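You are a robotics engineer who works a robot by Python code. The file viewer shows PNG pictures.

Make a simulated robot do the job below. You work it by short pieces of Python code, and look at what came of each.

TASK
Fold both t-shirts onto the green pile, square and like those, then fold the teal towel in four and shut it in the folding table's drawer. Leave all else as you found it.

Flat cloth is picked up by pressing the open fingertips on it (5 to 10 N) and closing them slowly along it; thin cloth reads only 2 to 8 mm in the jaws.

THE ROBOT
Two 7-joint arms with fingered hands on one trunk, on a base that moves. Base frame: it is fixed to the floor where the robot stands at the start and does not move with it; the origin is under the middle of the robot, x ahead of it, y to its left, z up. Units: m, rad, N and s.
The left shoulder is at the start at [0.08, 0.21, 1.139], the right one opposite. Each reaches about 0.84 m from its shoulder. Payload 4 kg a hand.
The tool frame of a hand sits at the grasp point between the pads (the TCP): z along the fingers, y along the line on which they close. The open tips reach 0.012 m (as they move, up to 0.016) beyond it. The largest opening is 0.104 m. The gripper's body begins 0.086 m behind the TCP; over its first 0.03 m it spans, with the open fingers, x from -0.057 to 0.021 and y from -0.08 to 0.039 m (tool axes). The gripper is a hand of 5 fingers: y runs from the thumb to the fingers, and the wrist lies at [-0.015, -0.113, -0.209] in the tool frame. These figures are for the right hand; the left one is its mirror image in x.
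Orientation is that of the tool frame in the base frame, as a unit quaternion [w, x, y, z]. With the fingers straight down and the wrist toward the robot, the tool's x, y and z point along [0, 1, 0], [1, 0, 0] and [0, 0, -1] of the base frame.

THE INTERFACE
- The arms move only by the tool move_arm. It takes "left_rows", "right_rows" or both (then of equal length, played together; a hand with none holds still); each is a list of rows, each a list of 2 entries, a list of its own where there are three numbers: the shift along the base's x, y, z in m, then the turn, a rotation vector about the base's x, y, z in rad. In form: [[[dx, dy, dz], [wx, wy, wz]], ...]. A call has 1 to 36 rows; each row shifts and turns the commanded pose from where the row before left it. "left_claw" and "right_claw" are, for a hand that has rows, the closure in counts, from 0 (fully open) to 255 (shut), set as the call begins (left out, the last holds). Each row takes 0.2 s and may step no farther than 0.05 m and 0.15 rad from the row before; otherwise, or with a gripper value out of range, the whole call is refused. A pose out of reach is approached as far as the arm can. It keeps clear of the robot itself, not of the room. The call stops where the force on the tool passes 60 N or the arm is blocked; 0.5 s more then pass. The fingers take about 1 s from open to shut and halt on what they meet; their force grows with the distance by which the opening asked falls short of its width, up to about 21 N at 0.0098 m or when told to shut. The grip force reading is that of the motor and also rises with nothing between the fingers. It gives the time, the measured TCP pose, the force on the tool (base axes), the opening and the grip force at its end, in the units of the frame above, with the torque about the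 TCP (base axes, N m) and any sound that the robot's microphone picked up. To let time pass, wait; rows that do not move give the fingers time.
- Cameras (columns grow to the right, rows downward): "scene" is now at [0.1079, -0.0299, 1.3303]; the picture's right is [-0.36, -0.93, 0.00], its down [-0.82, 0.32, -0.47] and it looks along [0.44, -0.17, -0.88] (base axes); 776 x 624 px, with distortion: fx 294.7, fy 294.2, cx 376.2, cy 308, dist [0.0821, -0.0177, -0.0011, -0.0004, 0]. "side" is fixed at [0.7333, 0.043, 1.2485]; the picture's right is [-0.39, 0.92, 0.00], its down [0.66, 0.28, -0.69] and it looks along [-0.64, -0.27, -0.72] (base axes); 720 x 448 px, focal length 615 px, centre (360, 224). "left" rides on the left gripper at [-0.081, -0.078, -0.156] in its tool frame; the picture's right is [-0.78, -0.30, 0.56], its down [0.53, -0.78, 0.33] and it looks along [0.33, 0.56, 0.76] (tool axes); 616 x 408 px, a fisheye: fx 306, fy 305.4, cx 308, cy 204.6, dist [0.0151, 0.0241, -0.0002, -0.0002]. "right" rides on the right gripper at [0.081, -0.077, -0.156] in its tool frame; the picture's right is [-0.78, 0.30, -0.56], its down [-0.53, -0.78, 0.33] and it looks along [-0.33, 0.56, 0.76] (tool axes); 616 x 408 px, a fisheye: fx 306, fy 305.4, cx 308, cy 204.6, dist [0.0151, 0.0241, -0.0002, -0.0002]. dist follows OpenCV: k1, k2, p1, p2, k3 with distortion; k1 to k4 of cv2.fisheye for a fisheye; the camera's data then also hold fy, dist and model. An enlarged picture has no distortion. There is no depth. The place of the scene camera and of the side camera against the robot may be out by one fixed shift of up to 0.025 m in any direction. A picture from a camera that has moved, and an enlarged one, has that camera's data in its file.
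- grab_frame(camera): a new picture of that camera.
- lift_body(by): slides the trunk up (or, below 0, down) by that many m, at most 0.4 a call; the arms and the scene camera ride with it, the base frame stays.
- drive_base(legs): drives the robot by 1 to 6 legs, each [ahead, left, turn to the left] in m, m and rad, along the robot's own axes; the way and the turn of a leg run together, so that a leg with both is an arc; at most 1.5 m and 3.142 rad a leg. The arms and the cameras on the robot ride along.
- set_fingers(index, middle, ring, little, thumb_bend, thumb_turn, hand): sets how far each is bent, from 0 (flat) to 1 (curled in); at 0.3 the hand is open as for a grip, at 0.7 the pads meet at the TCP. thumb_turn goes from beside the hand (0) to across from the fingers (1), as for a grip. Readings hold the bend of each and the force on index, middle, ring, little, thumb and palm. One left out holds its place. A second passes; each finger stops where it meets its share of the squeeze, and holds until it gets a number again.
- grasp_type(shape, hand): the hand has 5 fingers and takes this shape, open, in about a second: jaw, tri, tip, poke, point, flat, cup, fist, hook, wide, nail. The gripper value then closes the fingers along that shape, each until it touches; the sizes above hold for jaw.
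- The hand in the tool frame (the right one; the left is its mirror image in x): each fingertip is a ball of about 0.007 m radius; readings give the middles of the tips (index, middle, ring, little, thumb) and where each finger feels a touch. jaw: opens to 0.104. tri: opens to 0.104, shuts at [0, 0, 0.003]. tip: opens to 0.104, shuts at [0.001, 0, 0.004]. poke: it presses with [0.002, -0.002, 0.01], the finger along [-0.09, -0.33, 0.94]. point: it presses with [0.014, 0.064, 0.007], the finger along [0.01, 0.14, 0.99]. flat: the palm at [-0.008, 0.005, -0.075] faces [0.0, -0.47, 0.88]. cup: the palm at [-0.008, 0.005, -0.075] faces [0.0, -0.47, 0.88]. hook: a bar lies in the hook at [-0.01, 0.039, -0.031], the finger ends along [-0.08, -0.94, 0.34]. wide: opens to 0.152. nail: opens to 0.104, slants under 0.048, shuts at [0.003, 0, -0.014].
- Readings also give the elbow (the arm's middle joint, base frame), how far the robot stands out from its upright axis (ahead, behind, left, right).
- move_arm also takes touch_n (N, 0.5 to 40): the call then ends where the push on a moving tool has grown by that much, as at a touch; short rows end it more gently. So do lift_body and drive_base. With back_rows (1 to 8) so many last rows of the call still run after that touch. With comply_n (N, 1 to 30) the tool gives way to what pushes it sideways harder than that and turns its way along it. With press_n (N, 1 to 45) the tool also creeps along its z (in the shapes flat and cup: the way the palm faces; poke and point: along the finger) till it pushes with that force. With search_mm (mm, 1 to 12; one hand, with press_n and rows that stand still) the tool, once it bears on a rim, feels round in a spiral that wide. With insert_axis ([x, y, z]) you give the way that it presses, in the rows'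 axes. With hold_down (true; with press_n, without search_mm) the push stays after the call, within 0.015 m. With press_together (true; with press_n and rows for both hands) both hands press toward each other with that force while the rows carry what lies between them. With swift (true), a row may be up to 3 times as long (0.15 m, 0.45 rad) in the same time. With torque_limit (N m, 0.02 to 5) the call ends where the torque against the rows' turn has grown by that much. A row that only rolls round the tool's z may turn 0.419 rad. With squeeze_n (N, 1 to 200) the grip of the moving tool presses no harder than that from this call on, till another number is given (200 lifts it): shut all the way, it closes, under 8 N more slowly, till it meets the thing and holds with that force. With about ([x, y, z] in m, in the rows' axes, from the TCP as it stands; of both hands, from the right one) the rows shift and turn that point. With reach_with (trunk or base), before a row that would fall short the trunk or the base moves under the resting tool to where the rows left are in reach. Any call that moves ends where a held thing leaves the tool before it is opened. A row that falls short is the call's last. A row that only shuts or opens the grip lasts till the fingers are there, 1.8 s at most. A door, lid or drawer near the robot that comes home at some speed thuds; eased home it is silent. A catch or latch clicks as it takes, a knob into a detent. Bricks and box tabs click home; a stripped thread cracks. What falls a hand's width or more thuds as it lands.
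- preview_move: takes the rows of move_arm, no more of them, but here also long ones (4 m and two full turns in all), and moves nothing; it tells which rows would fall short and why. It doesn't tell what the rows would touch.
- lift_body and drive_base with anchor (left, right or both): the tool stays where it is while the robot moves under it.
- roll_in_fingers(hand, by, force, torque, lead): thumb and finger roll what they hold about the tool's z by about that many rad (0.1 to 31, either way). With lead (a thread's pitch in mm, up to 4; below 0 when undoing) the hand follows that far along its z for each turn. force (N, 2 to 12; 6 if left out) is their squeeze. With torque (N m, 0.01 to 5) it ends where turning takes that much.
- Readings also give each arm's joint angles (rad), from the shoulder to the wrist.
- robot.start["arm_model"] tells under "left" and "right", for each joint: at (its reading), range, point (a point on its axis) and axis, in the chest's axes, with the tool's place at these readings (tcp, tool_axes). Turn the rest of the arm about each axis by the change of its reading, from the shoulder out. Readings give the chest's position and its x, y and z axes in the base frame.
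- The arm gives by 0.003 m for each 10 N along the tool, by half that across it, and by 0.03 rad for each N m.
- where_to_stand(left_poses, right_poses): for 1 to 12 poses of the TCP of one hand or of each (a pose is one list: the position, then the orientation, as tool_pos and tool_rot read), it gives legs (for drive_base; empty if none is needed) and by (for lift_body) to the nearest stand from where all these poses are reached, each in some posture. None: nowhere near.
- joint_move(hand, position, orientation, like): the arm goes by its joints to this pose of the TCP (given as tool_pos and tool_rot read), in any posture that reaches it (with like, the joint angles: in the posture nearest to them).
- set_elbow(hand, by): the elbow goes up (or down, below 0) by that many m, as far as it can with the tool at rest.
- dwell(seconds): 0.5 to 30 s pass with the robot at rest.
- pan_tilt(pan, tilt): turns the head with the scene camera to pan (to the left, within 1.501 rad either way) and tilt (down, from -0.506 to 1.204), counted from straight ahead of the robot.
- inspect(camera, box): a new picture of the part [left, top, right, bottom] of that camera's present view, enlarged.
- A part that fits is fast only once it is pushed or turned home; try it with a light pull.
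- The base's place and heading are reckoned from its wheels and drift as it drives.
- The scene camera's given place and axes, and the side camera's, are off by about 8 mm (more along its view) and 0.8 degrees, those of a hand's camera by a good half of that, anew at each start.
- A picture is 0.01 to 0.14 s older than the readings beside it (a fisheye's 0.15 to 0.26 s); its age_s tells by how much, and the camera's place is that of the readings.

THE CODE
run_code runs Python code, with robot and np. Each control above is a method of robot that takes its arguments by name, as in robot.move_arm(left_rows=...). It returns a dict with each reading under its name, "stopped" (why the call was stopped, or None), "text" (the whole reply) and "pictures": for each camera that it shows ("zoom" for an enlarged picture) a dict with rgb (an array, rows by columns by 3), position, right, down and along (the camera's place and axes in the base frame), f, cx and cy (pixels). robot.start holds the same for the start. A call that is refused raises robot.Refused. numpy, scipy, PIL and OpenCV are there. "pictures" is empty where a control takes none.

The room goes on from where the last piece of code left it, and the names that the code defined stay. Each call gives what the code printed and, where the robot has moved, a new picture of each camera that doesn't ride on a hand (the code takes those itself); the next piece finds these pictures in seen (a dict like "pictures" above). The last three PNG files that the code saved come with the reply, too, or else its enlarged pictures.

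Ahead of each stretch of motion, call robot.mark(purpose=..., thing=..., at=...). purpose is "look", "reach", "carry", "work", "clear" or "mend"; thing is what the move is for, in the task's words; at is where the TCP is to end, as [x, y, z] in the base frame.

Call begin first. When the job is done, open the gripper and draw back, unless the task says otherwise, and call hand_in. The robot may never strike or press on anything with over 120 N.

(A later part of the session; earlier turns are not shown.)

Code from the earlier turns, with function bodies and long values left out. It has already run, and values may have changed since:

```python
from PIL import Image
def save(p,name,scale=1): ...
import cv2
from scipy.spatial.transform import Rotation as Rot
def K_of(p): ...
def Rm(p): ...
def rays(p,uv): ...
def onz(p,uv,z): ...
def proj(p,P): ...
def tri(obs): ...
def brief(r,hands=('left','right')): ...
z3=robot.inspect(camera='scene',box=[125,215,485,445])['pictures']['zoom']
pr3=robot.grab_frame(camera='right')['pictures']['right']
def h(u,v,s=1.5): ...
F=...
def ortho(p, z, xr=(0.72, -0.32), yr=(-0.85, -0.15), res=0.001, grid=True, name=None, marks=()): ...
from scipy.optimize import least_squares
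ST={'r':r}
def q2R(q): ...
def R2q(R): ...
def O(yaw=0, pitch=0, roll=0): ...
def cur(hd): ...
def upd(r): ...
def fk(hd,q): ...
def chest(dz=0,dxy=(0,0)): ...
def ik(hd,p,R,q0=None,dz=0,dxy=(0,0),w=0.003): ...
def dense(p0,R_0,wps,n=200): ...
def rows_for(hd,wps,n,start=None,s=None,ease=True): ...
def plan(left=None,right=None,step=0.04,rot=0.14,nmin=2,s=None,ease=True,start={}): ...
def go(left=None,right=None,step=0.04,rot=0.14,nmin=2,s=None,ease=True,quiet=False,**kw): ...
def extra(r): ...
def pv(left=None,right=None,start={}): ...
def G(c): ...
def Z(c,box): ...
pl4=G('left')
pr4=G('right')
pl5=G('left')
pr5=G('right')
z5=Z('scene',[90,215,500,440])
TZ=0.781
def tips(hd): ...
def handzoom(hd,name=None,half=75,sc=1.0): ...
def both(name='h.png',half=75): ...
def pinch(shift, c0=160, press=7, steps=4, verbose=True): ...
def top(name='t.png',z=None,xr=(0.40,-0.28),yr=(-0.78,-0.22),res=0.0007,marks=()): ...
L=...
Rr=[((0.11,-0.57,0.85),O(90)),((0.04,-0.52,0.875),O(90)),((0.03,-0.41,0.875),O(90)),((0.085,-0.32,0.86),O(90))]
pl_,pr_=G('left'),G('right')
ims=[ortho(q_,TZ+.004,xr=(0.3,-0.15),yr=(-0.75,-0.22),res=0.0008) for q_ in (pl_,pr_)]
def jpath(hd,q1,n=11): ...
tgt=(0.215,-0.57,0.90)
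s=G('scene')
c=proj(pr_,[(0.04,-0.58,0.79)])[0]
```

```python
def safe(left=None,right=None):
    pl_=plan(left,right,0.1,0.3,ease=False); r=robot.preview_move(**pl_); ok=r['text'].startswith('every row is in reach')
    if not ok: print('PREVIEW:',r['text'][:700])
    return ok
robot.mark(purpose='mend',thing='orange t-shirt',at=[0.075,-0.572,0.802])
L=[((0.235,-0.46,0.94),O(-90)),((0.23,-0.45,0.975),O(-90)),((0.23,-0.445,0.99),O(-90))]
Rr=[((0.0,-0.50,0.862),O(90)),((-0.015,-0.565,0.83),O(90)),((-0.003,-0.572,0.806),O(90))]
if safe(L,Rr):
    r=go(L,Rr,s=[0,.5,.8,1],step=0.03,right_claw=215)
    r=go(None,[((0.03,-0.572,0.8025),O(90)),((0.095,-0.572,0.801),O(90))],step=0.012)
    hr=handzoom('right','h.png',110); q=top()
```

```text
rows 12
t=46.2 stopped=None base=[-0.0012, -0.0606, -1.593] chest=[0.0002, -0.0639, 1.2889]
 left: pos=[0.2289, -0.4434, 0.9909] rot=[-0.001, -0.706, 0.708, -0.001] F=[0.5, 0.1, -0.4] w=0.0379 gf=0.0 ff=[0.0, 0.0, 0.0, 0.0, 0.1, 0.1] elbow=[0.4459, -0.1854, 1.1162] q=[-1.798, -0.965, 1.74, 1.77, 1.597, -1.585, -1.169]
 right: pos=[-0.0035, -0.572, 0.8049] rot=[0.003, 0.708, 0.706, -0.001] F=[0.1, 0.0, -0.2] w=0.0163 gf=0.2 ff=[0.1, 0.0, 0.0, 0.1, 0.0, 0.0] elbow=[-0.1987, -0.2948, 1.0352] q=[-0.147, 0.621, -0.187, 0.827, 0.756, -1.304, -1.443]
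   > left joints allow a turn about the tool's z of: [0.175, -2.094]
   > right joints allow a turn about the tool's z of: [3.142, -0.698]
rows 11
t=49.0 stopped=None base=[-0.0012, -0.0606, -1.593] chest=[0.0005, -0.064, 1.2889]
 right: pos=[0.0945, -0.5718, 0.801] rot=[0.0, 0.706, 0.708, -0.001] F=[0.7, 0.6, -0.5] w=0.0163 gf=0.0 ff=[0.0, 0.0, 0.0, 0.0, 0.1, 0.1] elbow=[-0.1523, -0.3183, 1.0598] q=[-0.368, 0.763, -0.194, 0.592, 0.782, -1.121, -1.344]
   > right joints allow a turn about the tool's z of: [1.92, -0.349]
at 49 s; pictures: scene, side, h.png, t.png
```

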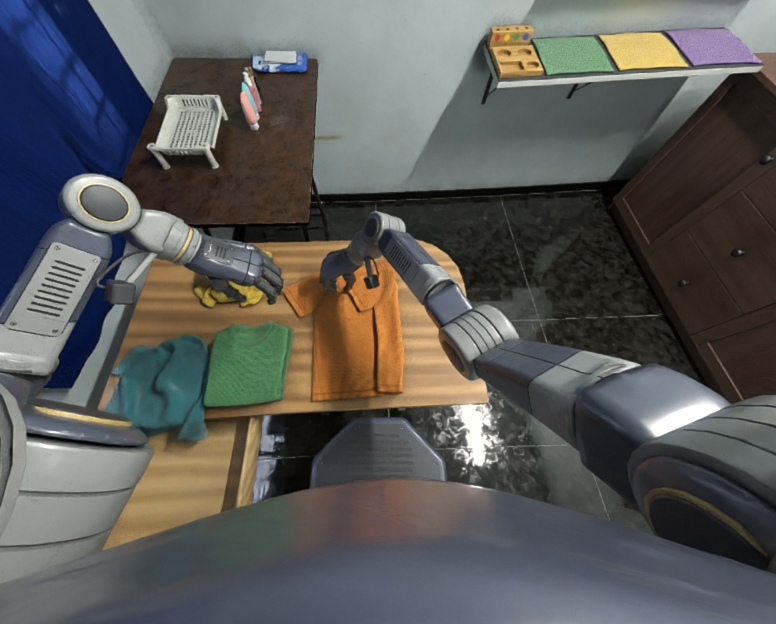

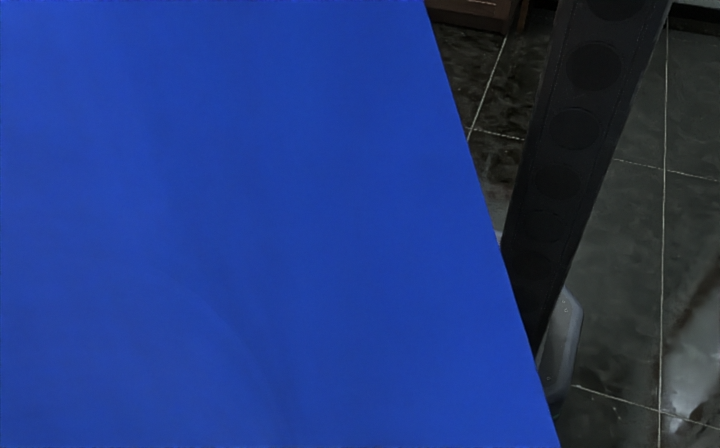

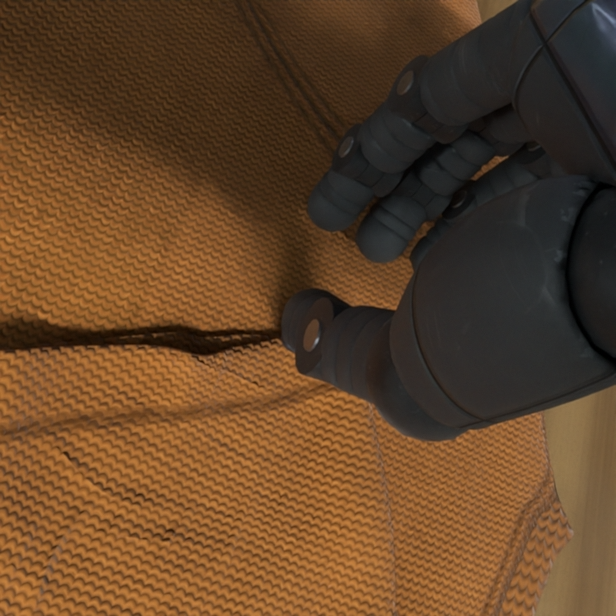

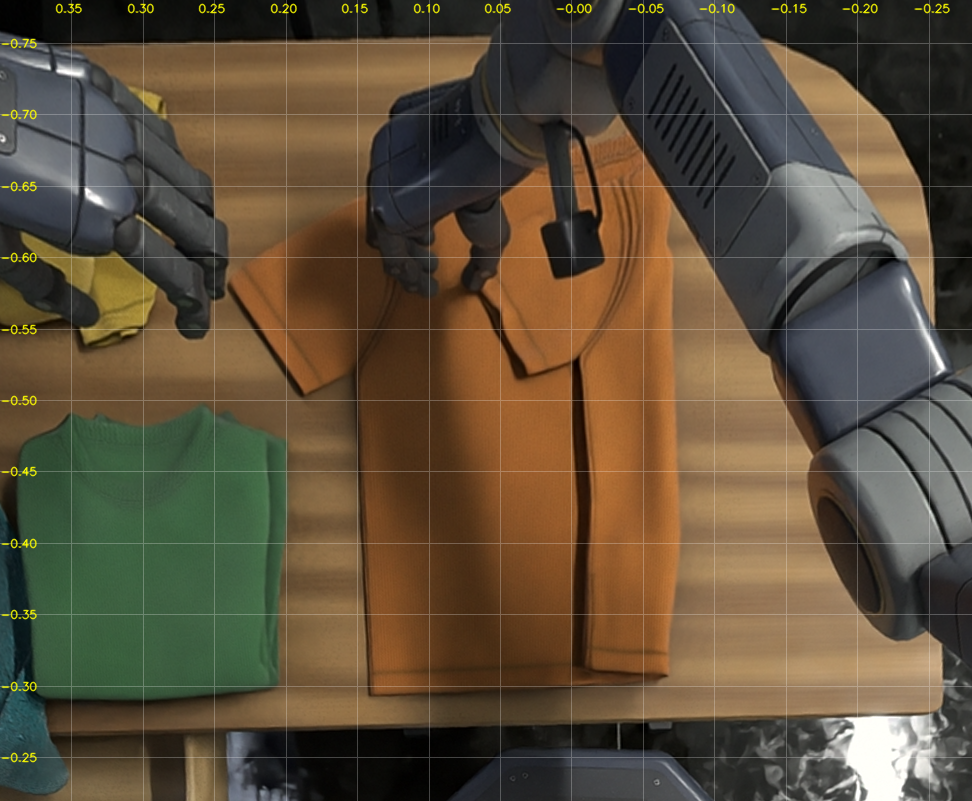

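```python
robot.mark(purpose='reach',thing='orange t-shirt',at=[-0.03,-0.46,0.875])
Rr=[((0.095,-0.565,0.835),O(90)),((0.03,-0.52,0.87),O(90)),((-0.04,-0.46,0.875),O(90))]
if safe(None,Rr): r=go(None,Rr,right_claw=165)
tgt=(0.225,-0.565,0.96)
q,e,el,wr=ik('left',tgt,O(-90),q0=np.array([0.1,0.7,0.2,1.0,0.7,-1.6,-1.5])); print(q.round(2),e,el.round(2)); jpath('left',q,9)
qL=q
```

```text
rows 8
t=51.2 stopped=None base=[-0.0011, -0.0606, -1.593] chest=[0.0002, -0.0636, 1.2889]
 right: pos=[-0.0405, -0.46, 0.8765] rot=[-0.001, 0.706, 0.708, 0.001] F=[-0.2, -1.0, -0.6] w=0.0363 gf=0.0 ff=[0.0, 0.1, 0.0, 0.0, 0.1, 0.0] elbow=[-0.2157, -0.1965, 0.9953] q=[-0.054, 0.262, -0.175, 1.557, 0.679, -1.646, -1.26]
   > right joints allow a turn about the tool's z of: [2.793, -2.618]
[ 0.43  0.71 -0.18  1.23  0.82 -1.98 -1.52] 8.153446403499888e-05 [ 0.28 -0.31  1.05]
    0.0 [ 0.23  -0.443  0.99 ] elbow [ 0.45 -0.19  1.11] z [-0. -0. -1.]
    0.1 [ 0.234 -0.37   0.907] elbow [ 0.41 -0.12  1.07] z [-0.09  0.23 -0.97]
    0.2 [ 0.188 -0.313  0.858] elbow [ 0.36 -0.08  1.04] z [-0.24  0.37 -0.9 ]
    0.4 [ 0.119 -0.295  0.841] elbow [ 0.29 -0.07  1.01] z [-0.37  0.42 -0.83]
    0.5 [ 0.058 -0.32   0.85 ] elbow [ 0.23 -0.1   0.99] z [-0.45  0.4  -0.8 ]
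    0.6 [ 0.029 -0.378  0.873] elbow [ 0.2  -0.15  0.99] z [-0.48  0.33 -0.82]
    0.8 [ 0.045 -0.451  0.901] elbow [ 0.19 -0.21  1.  ] z [-0.42  0.21 -0.88]
    0.9 [ 0.111 -0.52   0.93 ] elbow [ 0.22 -0.27  1.02] z [-0.26  0.08 -0.96]
    1.0 [ 0.225 -0.565  0.96 ] elbow [ 0.28 -0.31  1.05] z [-0. -0. -1.]
at 51 s; pictures: scene, side
```

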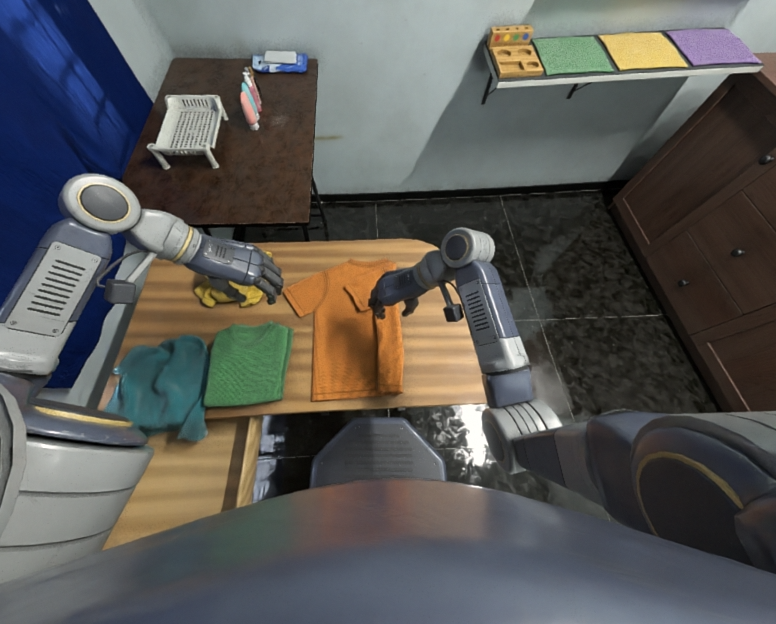

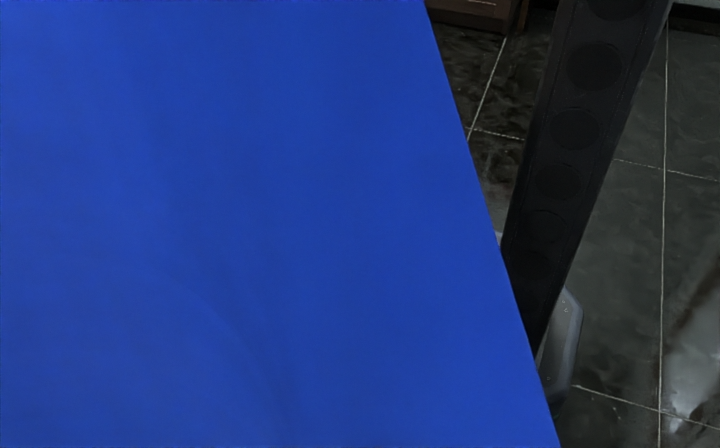

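```python
robot.mark(purpose='reach',thing='orange t-shirt',at=[0.225,-0.565,0.945])
tgt=(0.225,-0.565,0.945)
q,e,el,wr=ik('left',tgt,O(-90),q0=np.array([0.1,0.7,0.2,1.0,0.7,-1.6,-1.5]))
try:
    r=upd(robot.joint_move(hand='left',position=list(tgt),orientation=R2q(O(-90)),like=q.round(3).tolist())); brief(r); extra(r)
except robot.Refused as ex: print('refused',ex)
```

```text
t=55.7 stopped=None base=[-0.0011, -0.0606, -1.593] chest=[0.0003, -0.0647, 1.2892]
 left: pos=[0.2249, -0.5639, 0.9437] rot=[0.0, -0.707, 0.708, 0.001] F=[-0.4, -0.6, -0.3] w=0.0379 gf=0.1 ff=[0.0, 0.0, 0.0, 0.0, 0.1, 0.0] elbow=[0.2657, -0.3119, 1.0426] q=[0.363, 0.675, -0.068, 1.213, 0.73, -1.984, -1.59]
 right: pos=[-0.041, -0.4596, 0.8761] rot=[-0.001, 0.706, 0.708, 0.001] F=[1.0, 0.6, -0.8] w=0.0363 gf=0.0 ff=[0.0, 0.0, 0.0, 0.0, 0.1, 0.0] elbow=[-0.213, -0.193, 0.9964] q=[-0.054, 0.26, -0.175, 1.56, 0.679, -1.646, -1.26]
at 56 s; pictures: scene, side
```

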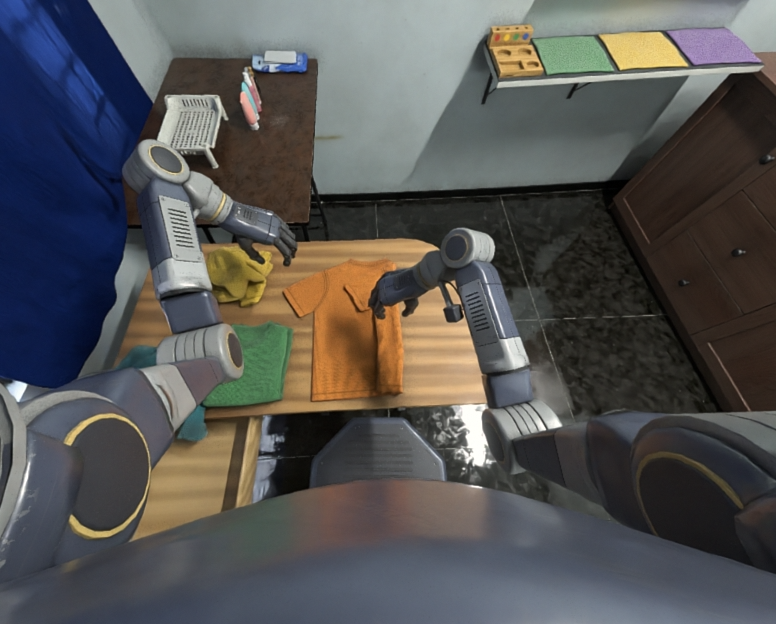

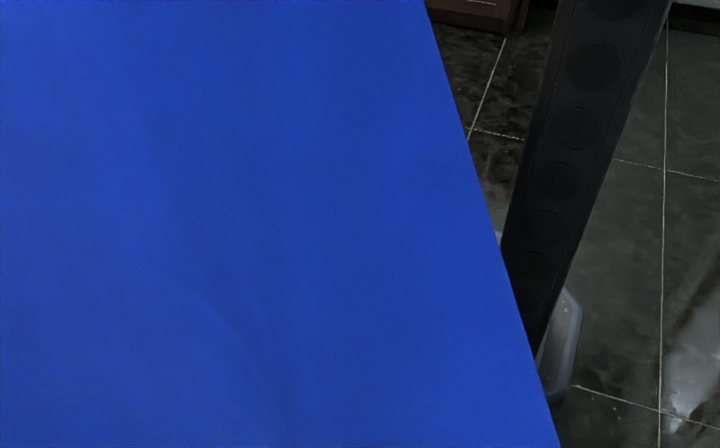

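```python
hl,hr=both()
im=np.hstack([hl['rgb'],hr['rgb']]).copy()
for k,(hd,q_) in enumerate((('left',hl),('right',hr))):
    T=tips(hd); uv=proj(q_,T); d=np.linalg.norm(T-q_['position'],axis=1)
    for (u,v),dd in zip(uv,d): cv2.circle(im,(int(u)+616*k,int(v)),int(q_['f']*0.0072/dd),(0,255,0),1,cv2.LINE_AA)
    print(uv.round(),q_['f'])
im=np.clip(im.astype(float)*1.5,0,255).astype(np.uint8)
Image.fromarray(im).save('h.png')
s=G('scene'); T=np.vstack([tips('left'),tips('right')]); c=proj(s,T)
zs=Z('scene',[235,215,435,335]); im=zs['rgb'].copy()
for (u,v),dd in zip(proj(zs,T),np.linalg.norm(T-zs['position'],axis=1)): cv2.circle(im,(int(u),int(v)),int(zs['f']*0.0072/dd),(0,255,0),1,cv2.LINE_AA)
print(proj(zs,T).round())
Image.fromarray(im).resize((im.shape[1]*2,im.shape[0]*2),Image.LANCZOS).save('a.png')
Tl,Tr=tips('left'),tips('right')
```

```text
[[252. 138.]
 [182. 188.]
 [ 99. 227.]
 [-11. 244.]
 [328. 447.]] 1153.8
[[357. 145.]
 [435. 193.]
 [511. 228.]
 [623. 243.]
 [295. 437.]] 1153.8
[[171. 275.]
 [173. 250.]
 [176. 222.]
 [177. 187.]
 [ 75. 267.]
 [554. 486.]
 [553. 458.]
 [551. 432.]
 [547. 398.]
 [643. 472.]]
at 56 s; pictures: h.png, a.png
```

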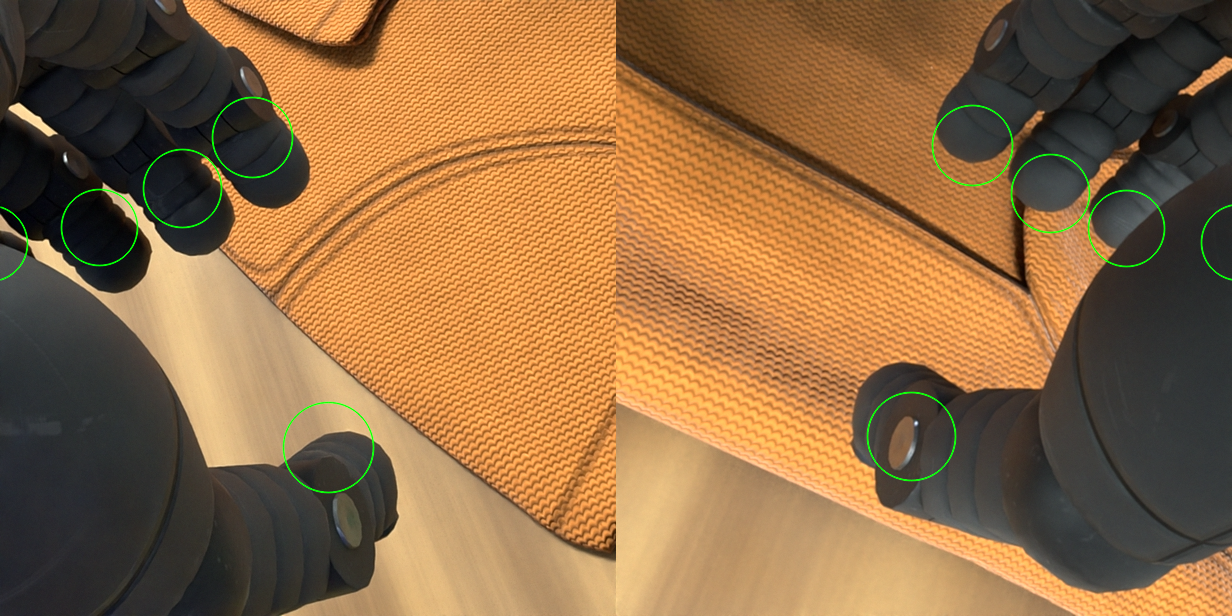

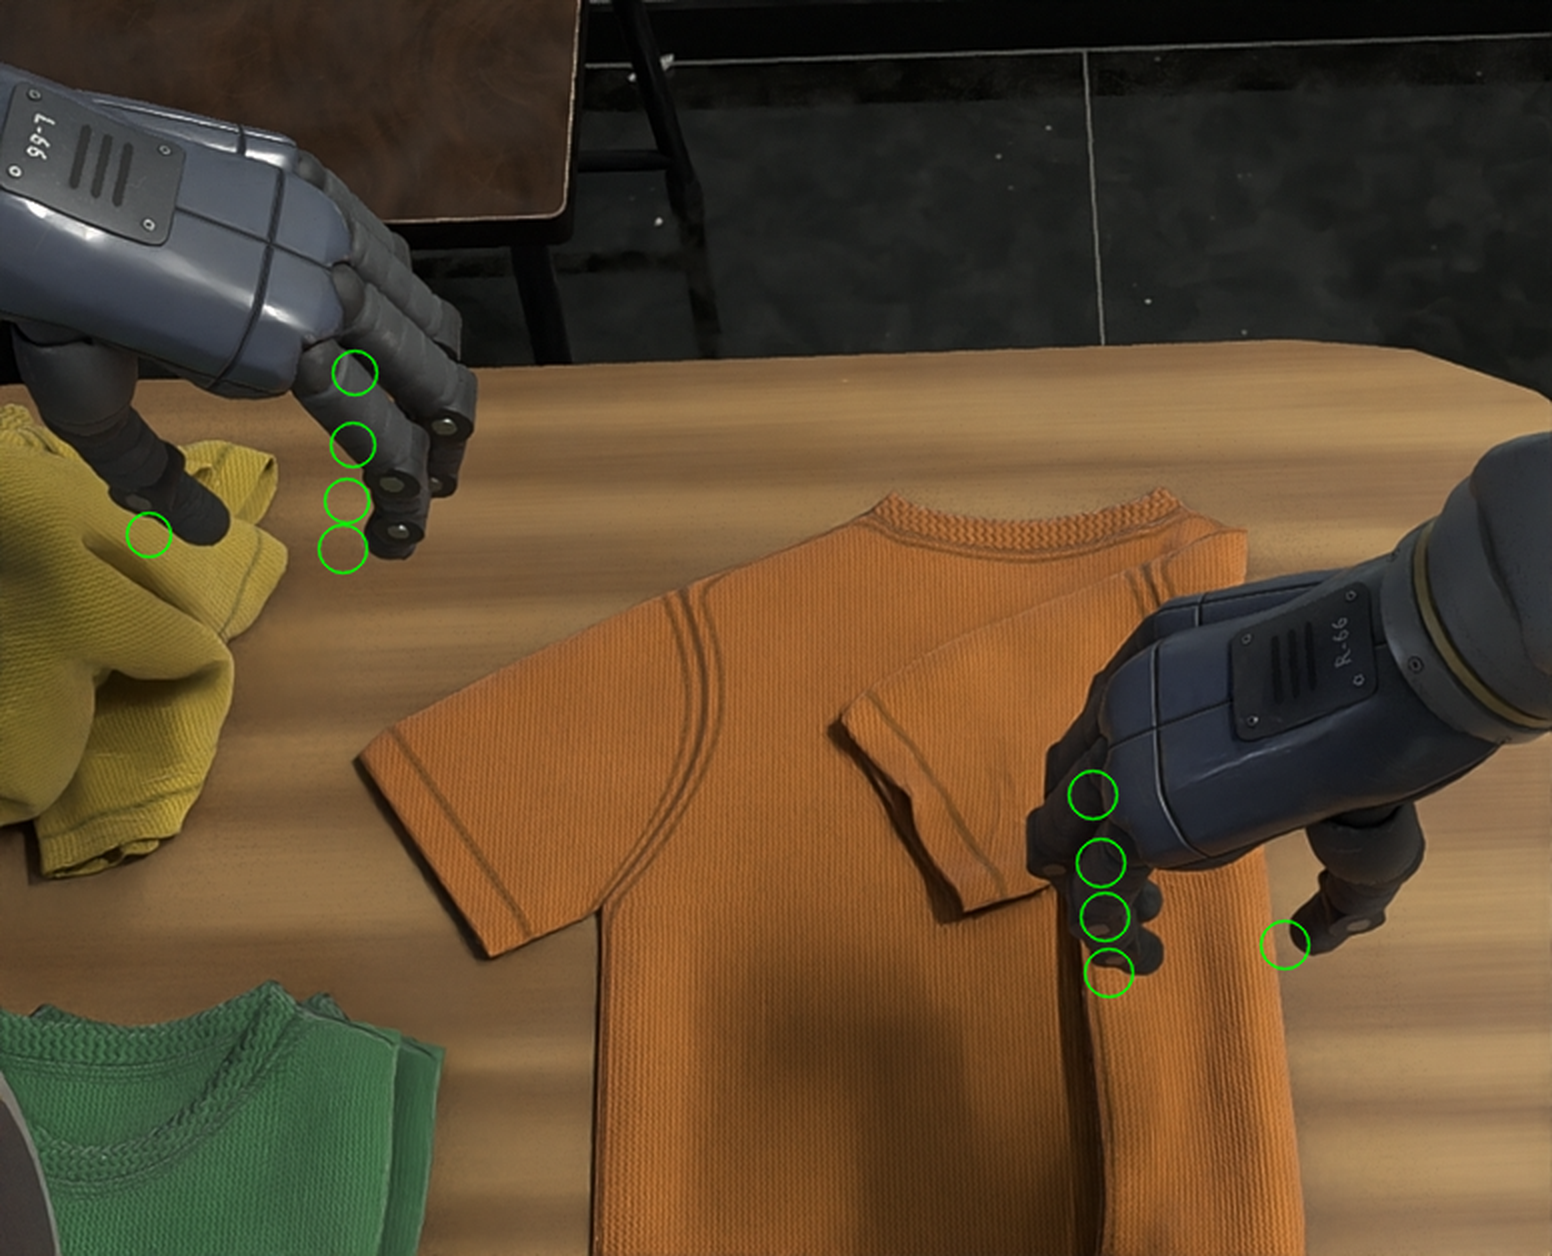

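```python
def corr(p,x):
    M=Rm(p); q=dict(p); q['position']=np.array(p['position'])+x[3:6]@M
    M2=Rot.from_rotvec(x[:3]).as_matrix()@M; q['right'],q['down'],q['along']=M2; return q
def from_ortho(p,u,v,z=0.79,xr=0.3,yr=-0.78,res=0.001): return proj(p,[(xr-u*res,yr+v*res,z)])[0]
OBS=[]
def add(cam,p,off,d):
    for k,(u,v) in d.items(): OBS.append((cam,p,k,from_ortho(p,u-off[0],v-off[1])))
add('left',pl4,(0,0),dict(sRu=(514,197),sRl=(467,279),pR=(431,263),cR=(329,101),cL=(232,105),hR=(435,489)))
add('right',pr4,(600,0),dict(sRu=(1111,185),sRl=(1062,266),pR=(1028,252),cR=(924,89),cL=(824,90),hR=(1032,479)))
add('scene',z5,(1200,560),dict(sRu=(1721,743),sRl=(1673,827),pR=(1640,812),cR=(1538,648),cL=(1438,652),hR=(1641,1039),sLu=(1256,757),sLl=(1307,836),pL=(1343,819)))
add('left',pl5,(0,560),dict(hR=(428,1048)))
add('right',pr5,(600,560),dict(sRu=(1116,750),sRl=(1066,833),pR=(1032,820),hR=(1035,1048),sLu=(645,762),sLl=(696,841),pL=(735,826)))
for k,o in F.items():
    nm={'hemR':'hR','slRu':'sRu','slRl':'sRl','pitR':'pR','slLu':'sLu','slLl':'sLl'}.get(k)
    if nm:
        for p,uv in o: OBS.append(('scene' if p is z3 else 'right' if p is pr3 else 'left',p,nm,np.array(uv)))
KN=[('left',hl,Tl[i],uv) for i,uv in ((0,(269,168)),(1,(194,215)),(2,(112,252)),(4,(352,477)))]+[('right',hr,Tr[i],uv) for i,uv in ((0,(364,122)),(1,(439,170)),(2,(516,208)),(4,(282,407)))]
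KN+=[('scene',zs,P_,(u/2,v/2)) for P_,(u,v) in ((Tl[0],(390,535)),(Tl[4],(205,521)),(Tr[0],(1138,951)),(Tr[4],(1313,930)))]
names=sorted({o[2] for o in OBS}); CI={'scene':0,'left':1,'right':2}
x0=np.r_[np.zeros(18),np.concatenate([np.mean([onz(o[1],o[3],0.784)[0,:2] for o in OBS if o[2]==n],0) for n in names])]
def resid(x,show=False):
    out=[]
    for cam,p,k,uv in OBS:
        q=corr(p,x[6*CI[cam]:6*CI[cam]+6]); i=names.index(k); e=onz(q,uv,0.784)[0,:2]-x[18+2*i:20+2*i]; out+=list(e/0.0025)
    for cam,p,P_,uv in KN:
        q=corr(p,x[6*CI[cam]:6*CI[cam]+6]); e=np.cross(P_-q['position'],rays(q,uv)[0]); out+=list(e/0.0012)
    out+=list(x[:3]/0.012)+list(x[3:6]/0.012)
    for j in (6,12): out+=list(x[j:j+3]/0.007)+list(x[j+3:j+6]/0.004)
    return np.array(out)
sol=least_squares(resid,x0); print(np.sqrt(np.mean(resid(x0)**2)),np.sqrt(np.mean(sol.fun**2)))
CAL={c:sol.x[6*i:6*i+6] for c,i in CI.items()}; print({c:v.round(4) for c,v in CAL.items()})
print({n:sol.x[18+2*i:20+2*i].round(4).tolist() for i,n in enumerate(names)})
def G(c): return corr(robot.grab_frame(camera=c)['pictures'][c],CAL[c])
def Z(c,box): return corr(robot.inspect(camera=c,box=[int(v) for v in box])['pictures']['zoom'],CAL[c])
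q=top(); pl_,pr_=G('left'),G('right')
ims=[ortho(q_,TZ+.003,xr=(0.3,-0.15),yr=(-0.75,-0.22),res=0.0008) for q_ in (pl_,pr_)]
Image.fromarray(np.hstack(ims)).save('b.png')
```

```text
2.7783183453582163 0.5588965665600909
{'scene': array([ 0.0039, -0.0009,  0.0031, -0.0098,  0.0024, -0.0126]), 'left': array([ 0.006 ,  0.004 ,  0.0049, -0.0022, -0.0055,  0.0021]), 'right': array([ 0.0037, -0.0011,  0.0064, -0.    ,  0.0037,  0.001 ])}
{'cL': [0.073, -0.6865], 'cR': [-0.0273, -0.6901], 'hR': [-0.1365, -0.2953], 'pL': [0.1677, -0.5172], 'pR': [-0.1328, -0.5251], 'sLl': [0.2055, -0.5015], 'sLu': [0.2562, -0.5839], 'sRl': [-0.1675, -0.5106], 'sRu': [-0.2167, -0.5951]}
at 56 s; pictures: t.png, b.png
```

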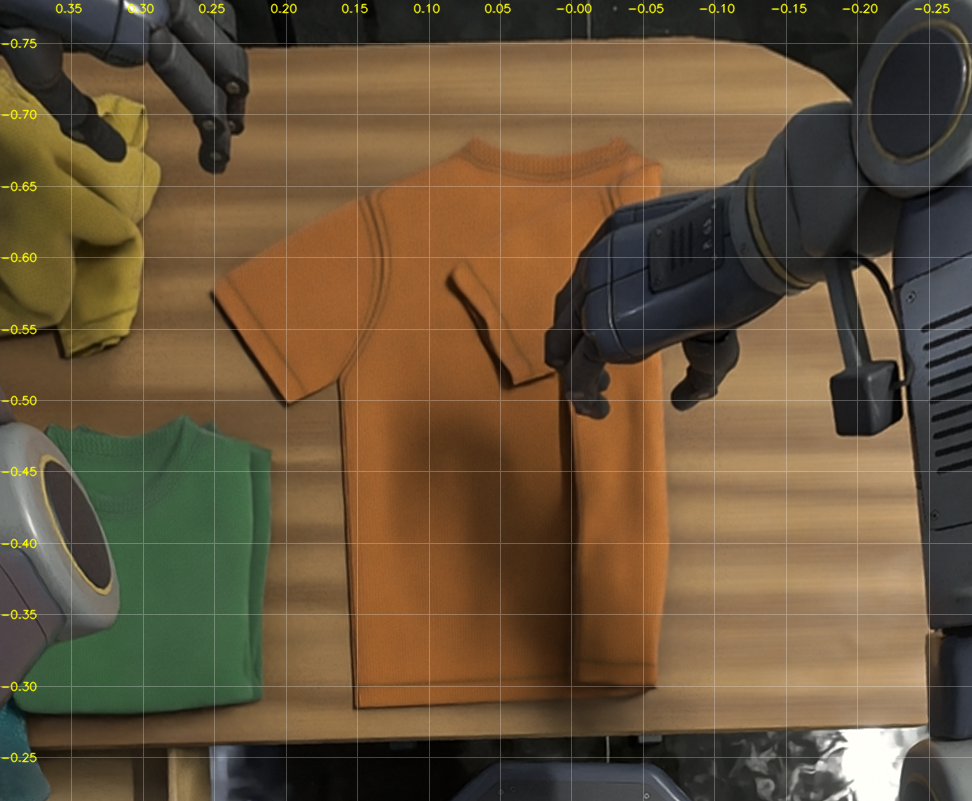

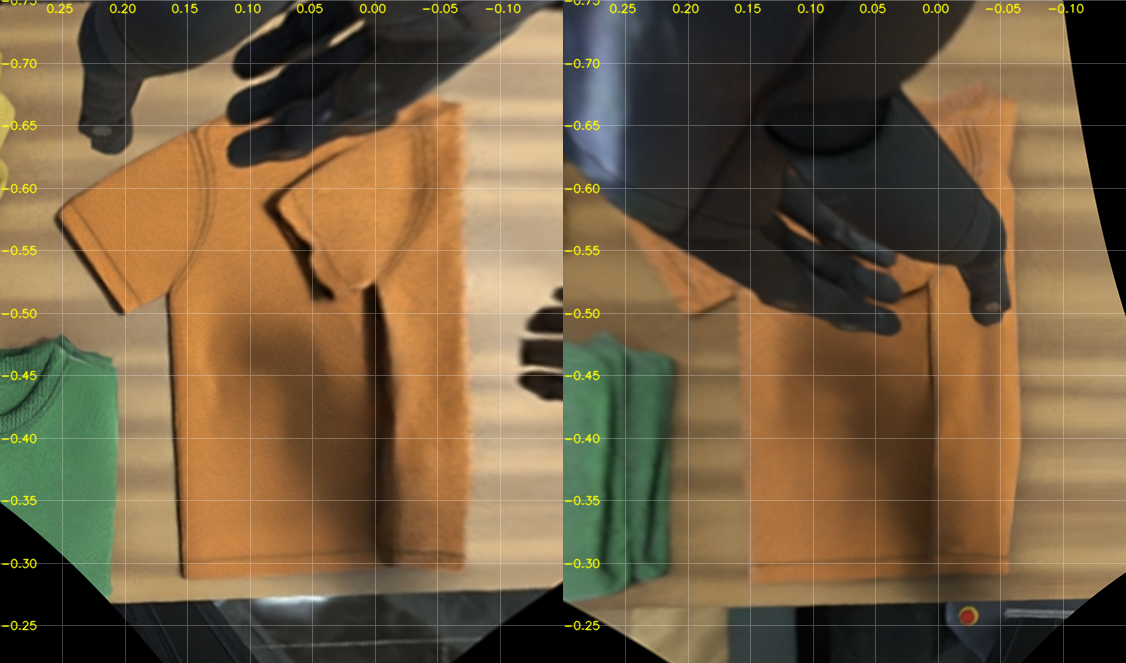

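```python
robot.mark(purpose='reach',thing='orange t-shirt',at=[0.216,-0.571,0.794])
L=[((0.22,-0.569,0.88),O(-90)),((0.216,-0.571,0.835),O(-90)),((0.216,-0.571,0.803),O(-90))]
Rr=[((0.04,-0.36,0.868),O(90)),((0.113,-0.305,0.835),O(90)),((0.1225,-0.302,0.803),O(90))]
dn=[[[0,0,-0.003],[0,0,0]]]*8
if safe(L,Rr):
    r=go(L,Rr,s=[0,.5,.85,1],left_claw=172,right_claw=172,step=0.035)
    r=upd(robot.move_arm(left_rows=dn,right_rows=dn,touch_n=2.5)); brief(r)
    hl,hr=both(); print(tips('left').round(3),tips('right').round(3))
```

```text
rows 12
t=58.6 stopped=None base=[-0.0012, -0.0606, -1.593] chest=[0.0007, -0.0643, 1.2893]
 left: pos=[0.2158, -0.5718, 0.8035] rot=[-0.001, -0.707, 0.708, 0.001] F=[0.5, 0.0, 0.0] w=0.0348 gf=0.1 ff=[0.0, 0.0, 0.0, 0.0, 0.0, 0.0] elbow=[0.2541, -0.2927, 1.0321] q=[0.346, 0.611, -0.099, 0.836, 0.682, -1.616, -1.845]
 right: pos=[0.1225, -0.3026, 0.803] rot=[0.001, 0.709, 0.705, 0.0] F=[0.1, -0.2, -0.2] w=0.0344 gf=0.1 ff=[0.0, 0.0, 0.1, 0.1, 0.0, 0.0] elbow=[-0.2273, -0.1283, 0.9919] q=[-0.428, 0.021, -0.501, 1.566, 0.44, -1.087, -0.77]
   > left joints allow a turn about the tool's z of: [1.047, -4.363]
   > right joints allow a turn about the tool's z of: [2.443, -2.094]
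t=60.2 stopped=stopped in row 5 (right hand): the force on the tool changed by as much as was asked; the commanded pose now lies on the row's line, as far along as the tool got base=[-0.0011, -0.0606, -1.593] chest=[0.0004, -0.0637, 1.2893]
 left: pos=[0.2153, -0.5718, 0.7953] rot=[-0.001, -0.707, 0.708, 0.001] F=[0.3, 0.1, 0.2] w=0.0349 gf=0.0 ff=[0.0, 0.0, 0.0, 0.0, 0.1, 0.1] elbow=[0.2586, -0.2952, 1.0322] q=[0.342, 0.614, -0.099, 0.798, 0.682, -1.587, -1.864]
 right: pos=[0.1224, -0.3024, 0.7925] rot=[0.001, 0.709, 0.705, 0.0] F=[1.2, -0.5, 2.3] w=0.0344 gf=0.0 ff=[0.0, 0.0, 0.0, 0.0, 0.0, 0.0] elbow=[-0.2273, -0.1283, 0.9919] q=[-0.428, 0.019, -0.499, 1.534, 0.447, -1.058, -0.787]
[[ 0.191 -0.565  0.791]
 [ 0.192 -0.582  0.792]
 [ 0.19  -0.6    0.795]
 [ 0.189 -0.615  0.808]
 [ 0.24  -0.572  0.792]] [[ 0.146 -0.297  0.789]
 [ 0.146 -0.313  0.788]
 [ 0.147 -0.33   0.791]
 [ 0.149 -0.346  0.806]
 [ 0.099 -0.302  0.789]]
at 60 s; pictures: scene, side, h.png
```

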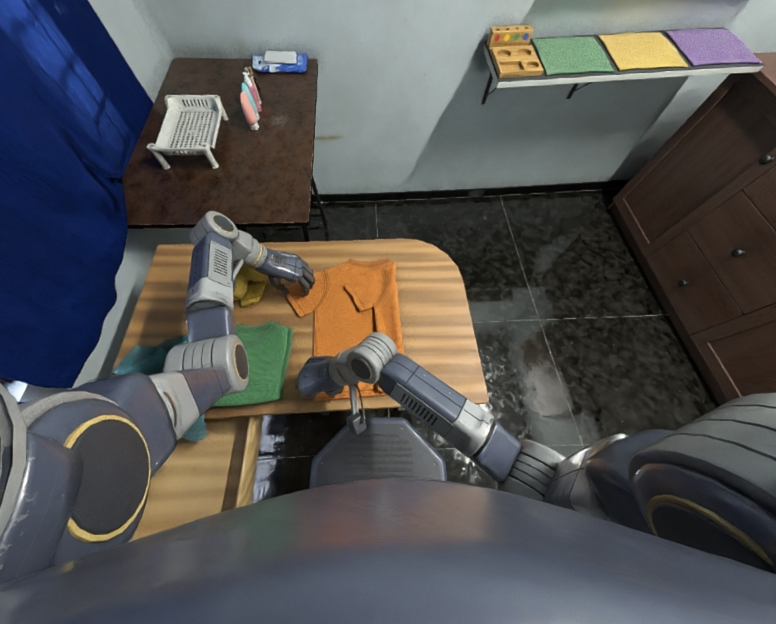

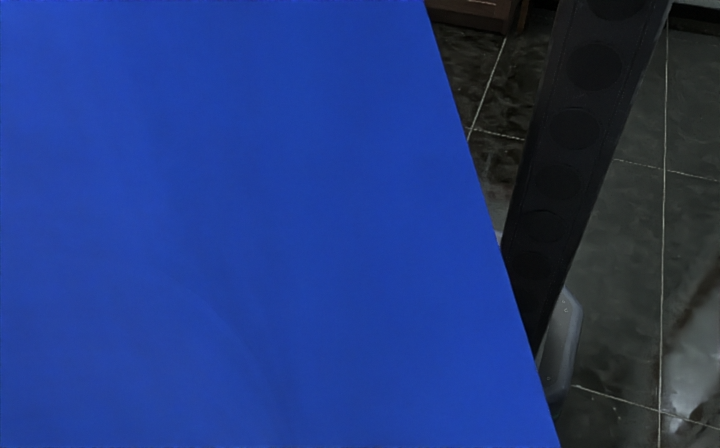

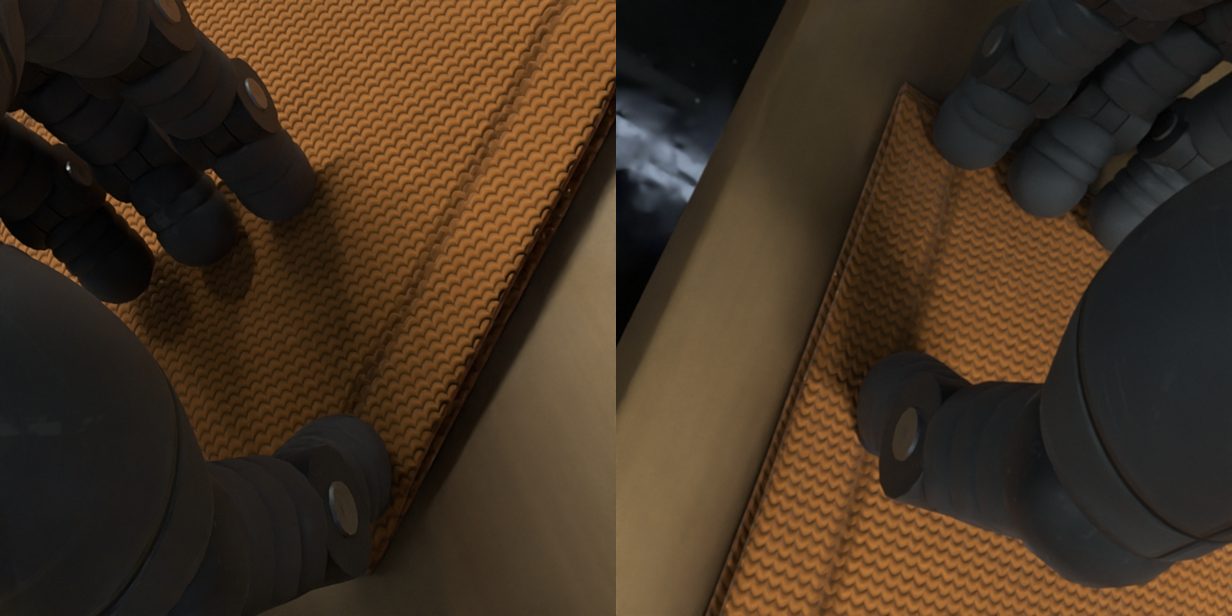

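```python
robot.mark(purpose='work',thing='orange t-shirt',at=[0.199,-0.572,0.793])
r=pinch({'left':(-0.017,0),'right':(-0.016,0)},c0=172,steps=3)
hl,hr=both(); q=top()
```

```text
t=61.3 stopped=None base=[-0.0012, -0.0606, -1.593] chest=[-0.0007, -0.0633, 1.2886]
 left: pos=[0.2151, -0.5724, 0.7922] rot=[-0.001, -0.707, 0.707, 0.001] F=[-1.5, 0.6, 6.3] w=0.0306 gf=1.6 ff=[0.0, 0.0, 0.0, 0.0, 0.0, 0.0] elbow=[0.2594, -0.292, 1.0345] q=[0.342, 0.618, -0.098, 0.784, 0.686, -1.58, -1.871]
 right: pos=[0.1224, -0.3023, 0.7923] rot=[0.001, 0.71, 0.704, -0.001] F=[1.6, -0.5, 5.8] w=0.0339 gf=0.1 ff=[0.0, 0.0, 0.0, 0.0, 0.0, 0.0] elbow=[-0.2273, -0.1283, 0.9919] q=[-0.428, 0.021, -0.499, 1.531, 0.447, -1.054, -0.787]
   > left joints allow a turn about the tool's z of: [0.873, -4.189]
   > right joints allow a turn about the tool's z of: [2.443, -2.094]
199 62.2 None [('left', [0.2094, -0.5718, 0.7902], [0.4, 0.9, 3.8], 0.0194, 4.6, [0.0, 0.1, 0.0, 0.1, 0.1, 0.0]), ('right', [0.1176, -0.3023, 0.791], [1.2, -1.0, 1.9], 0.0211, 7.6, [0.0, 0.0, 0.0, 0.1, 0.0, 0.0])]
227 63.4 None [('left', [0.2059, -0.5714, 0.7917], [-0.3, 0.4, 6.1], 0.0114, 5.7, [0.0, 0.1, 0.0, 0.0, 0.0, 0.0]), ('right', [0.1153, -0.3022, 0.7918], [1.8, -0.1, 6.4], 0.0118, 3.6, [0.0, 0.1, 0.1, 0.0, 0.0, 0.0])]
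255 64.4 None [('left', [0.2001, -0.5719, 0.7918], [1.5, 1.2, 7.7], 0.0062, 21.1, [0.0, 0.0, 0.0, 0.0, 0.0, 0.0]), ('right', [0.1094, -0.3019, 0.7922], [1.0, 0.1, 7.9], 0.0053, 21.0, [0.1, 0.0, 0.0, 0.0, 0.1, 0.1])]
at 64 s; pictures: scene, side, h.png, t.png
```

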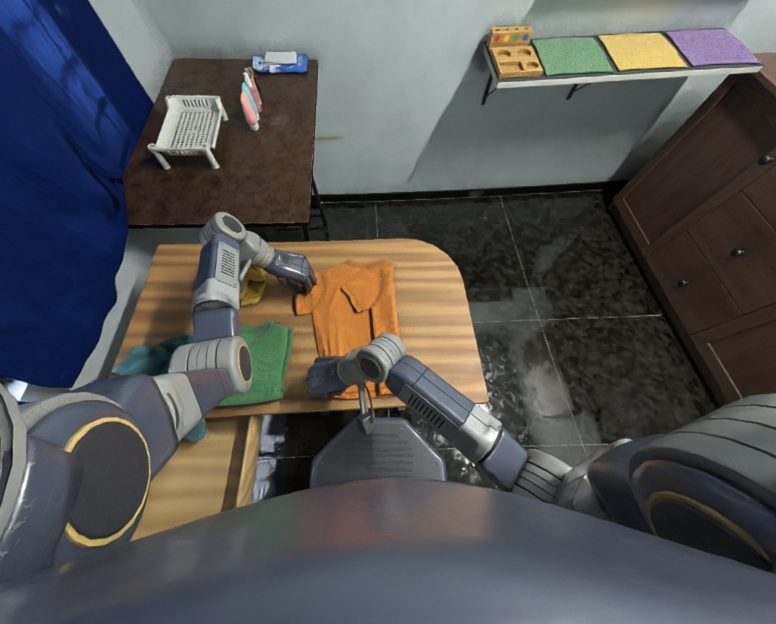

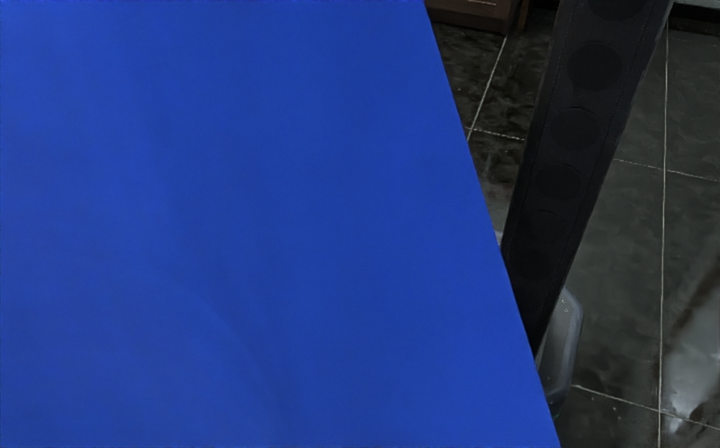

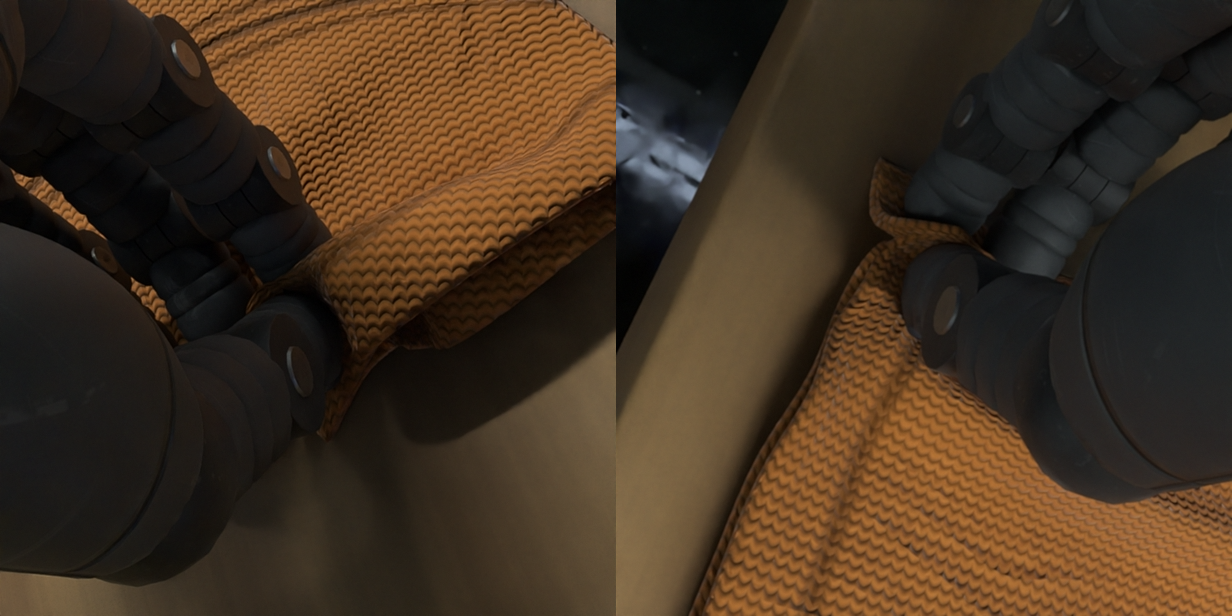

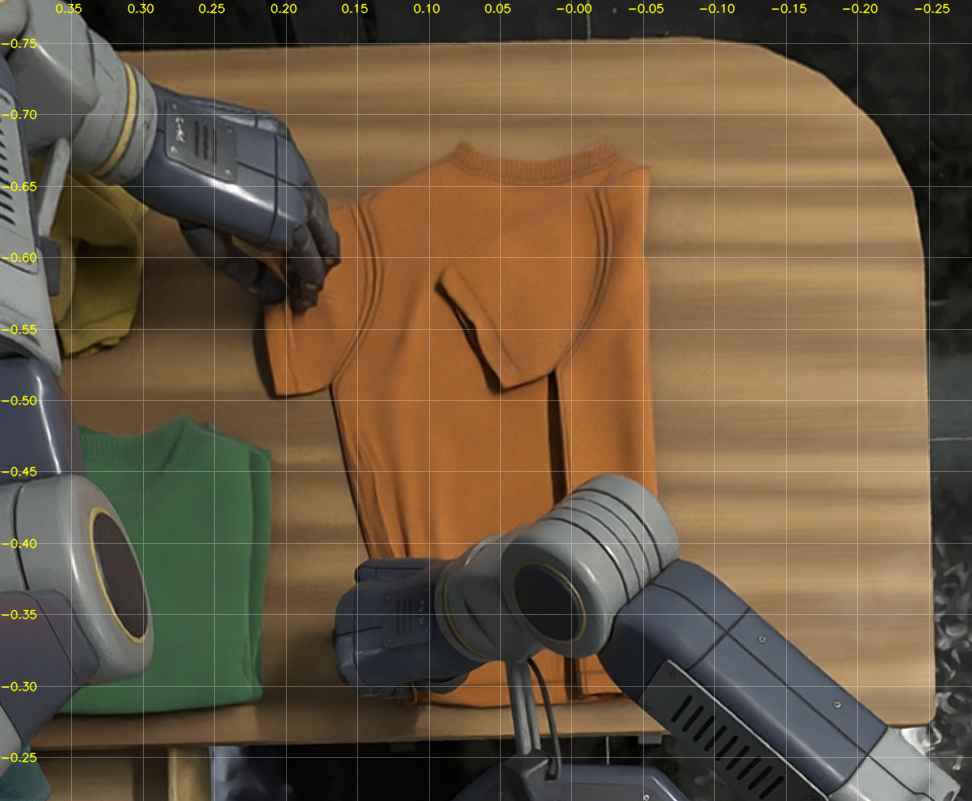

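```python
robot.mark(purpose='work',thing='orange t-shirt',at=[0.027,-0.572,0.815])
L=[((0.177,-0.572,0.832),O(-90,-5)),((0.114,-0.572,0.858),O(-90,-15)),((0.054,-0.572,0.846),O(-90,-26)),((0.029,-0.572,0.819),O(-90,-32))]
Rr=[((0.107,-0.302,0.808),O(90,5)),((0.097,-0.302,0.819),O(90,14)),((0.085,-0.302,0.817),O(90,23)),((0.076,-0.302,0.812),O(90,30))]
if safe(L,Rr):
    r=go(L,Rr,step=0.02,s=[0,.2,.5,.8,1])
    hl,hr=both(half=110); q=top()
```

```text
rows 15
t=68.5 stopped=None base=[-0.0012, -0.0606, -1.593] chest=[-0.0023, -0.0639, 1.2888]
 left: pos=[0.03, -0.573, 0.8153] rot=[-0.194, 0.68, -0.679, 0.197] F=[0.0, 0.4, -0.1] w=0.0026 gf=21.5 ff=[0.0, 0.0, 0.0, 0.1, 0.0, 0.0] elbow=[0.1661, -0.3272, 1.0541] q=[-0.227, 0.721, -0.368, 0.827, 0.312, -1.466, -1.056]
 right: pos=[0.0735, -0.3024, 0.8078] rot=[0.179, 0.683, 0.685, 0.18] F=[0.5, -0.2, -0.4] w=0.0 gf=20.7 ff=[0.0, 0.0, 0.0, 0.0, 0.0, 0.0] elbow=[-0.2374, -0.0451, 1.0029] q=[-0.213, -0.251, -0.185, 1.52, 1.201, -1.114, -1.714]
   > left joints allow a turn about the tool's z of: [0.524, -2.443]
   > right joints allow a turn about the tool's z of: [1.222, -4.538]
at 71 s; pictures: scene, side, h.png, t.png
```

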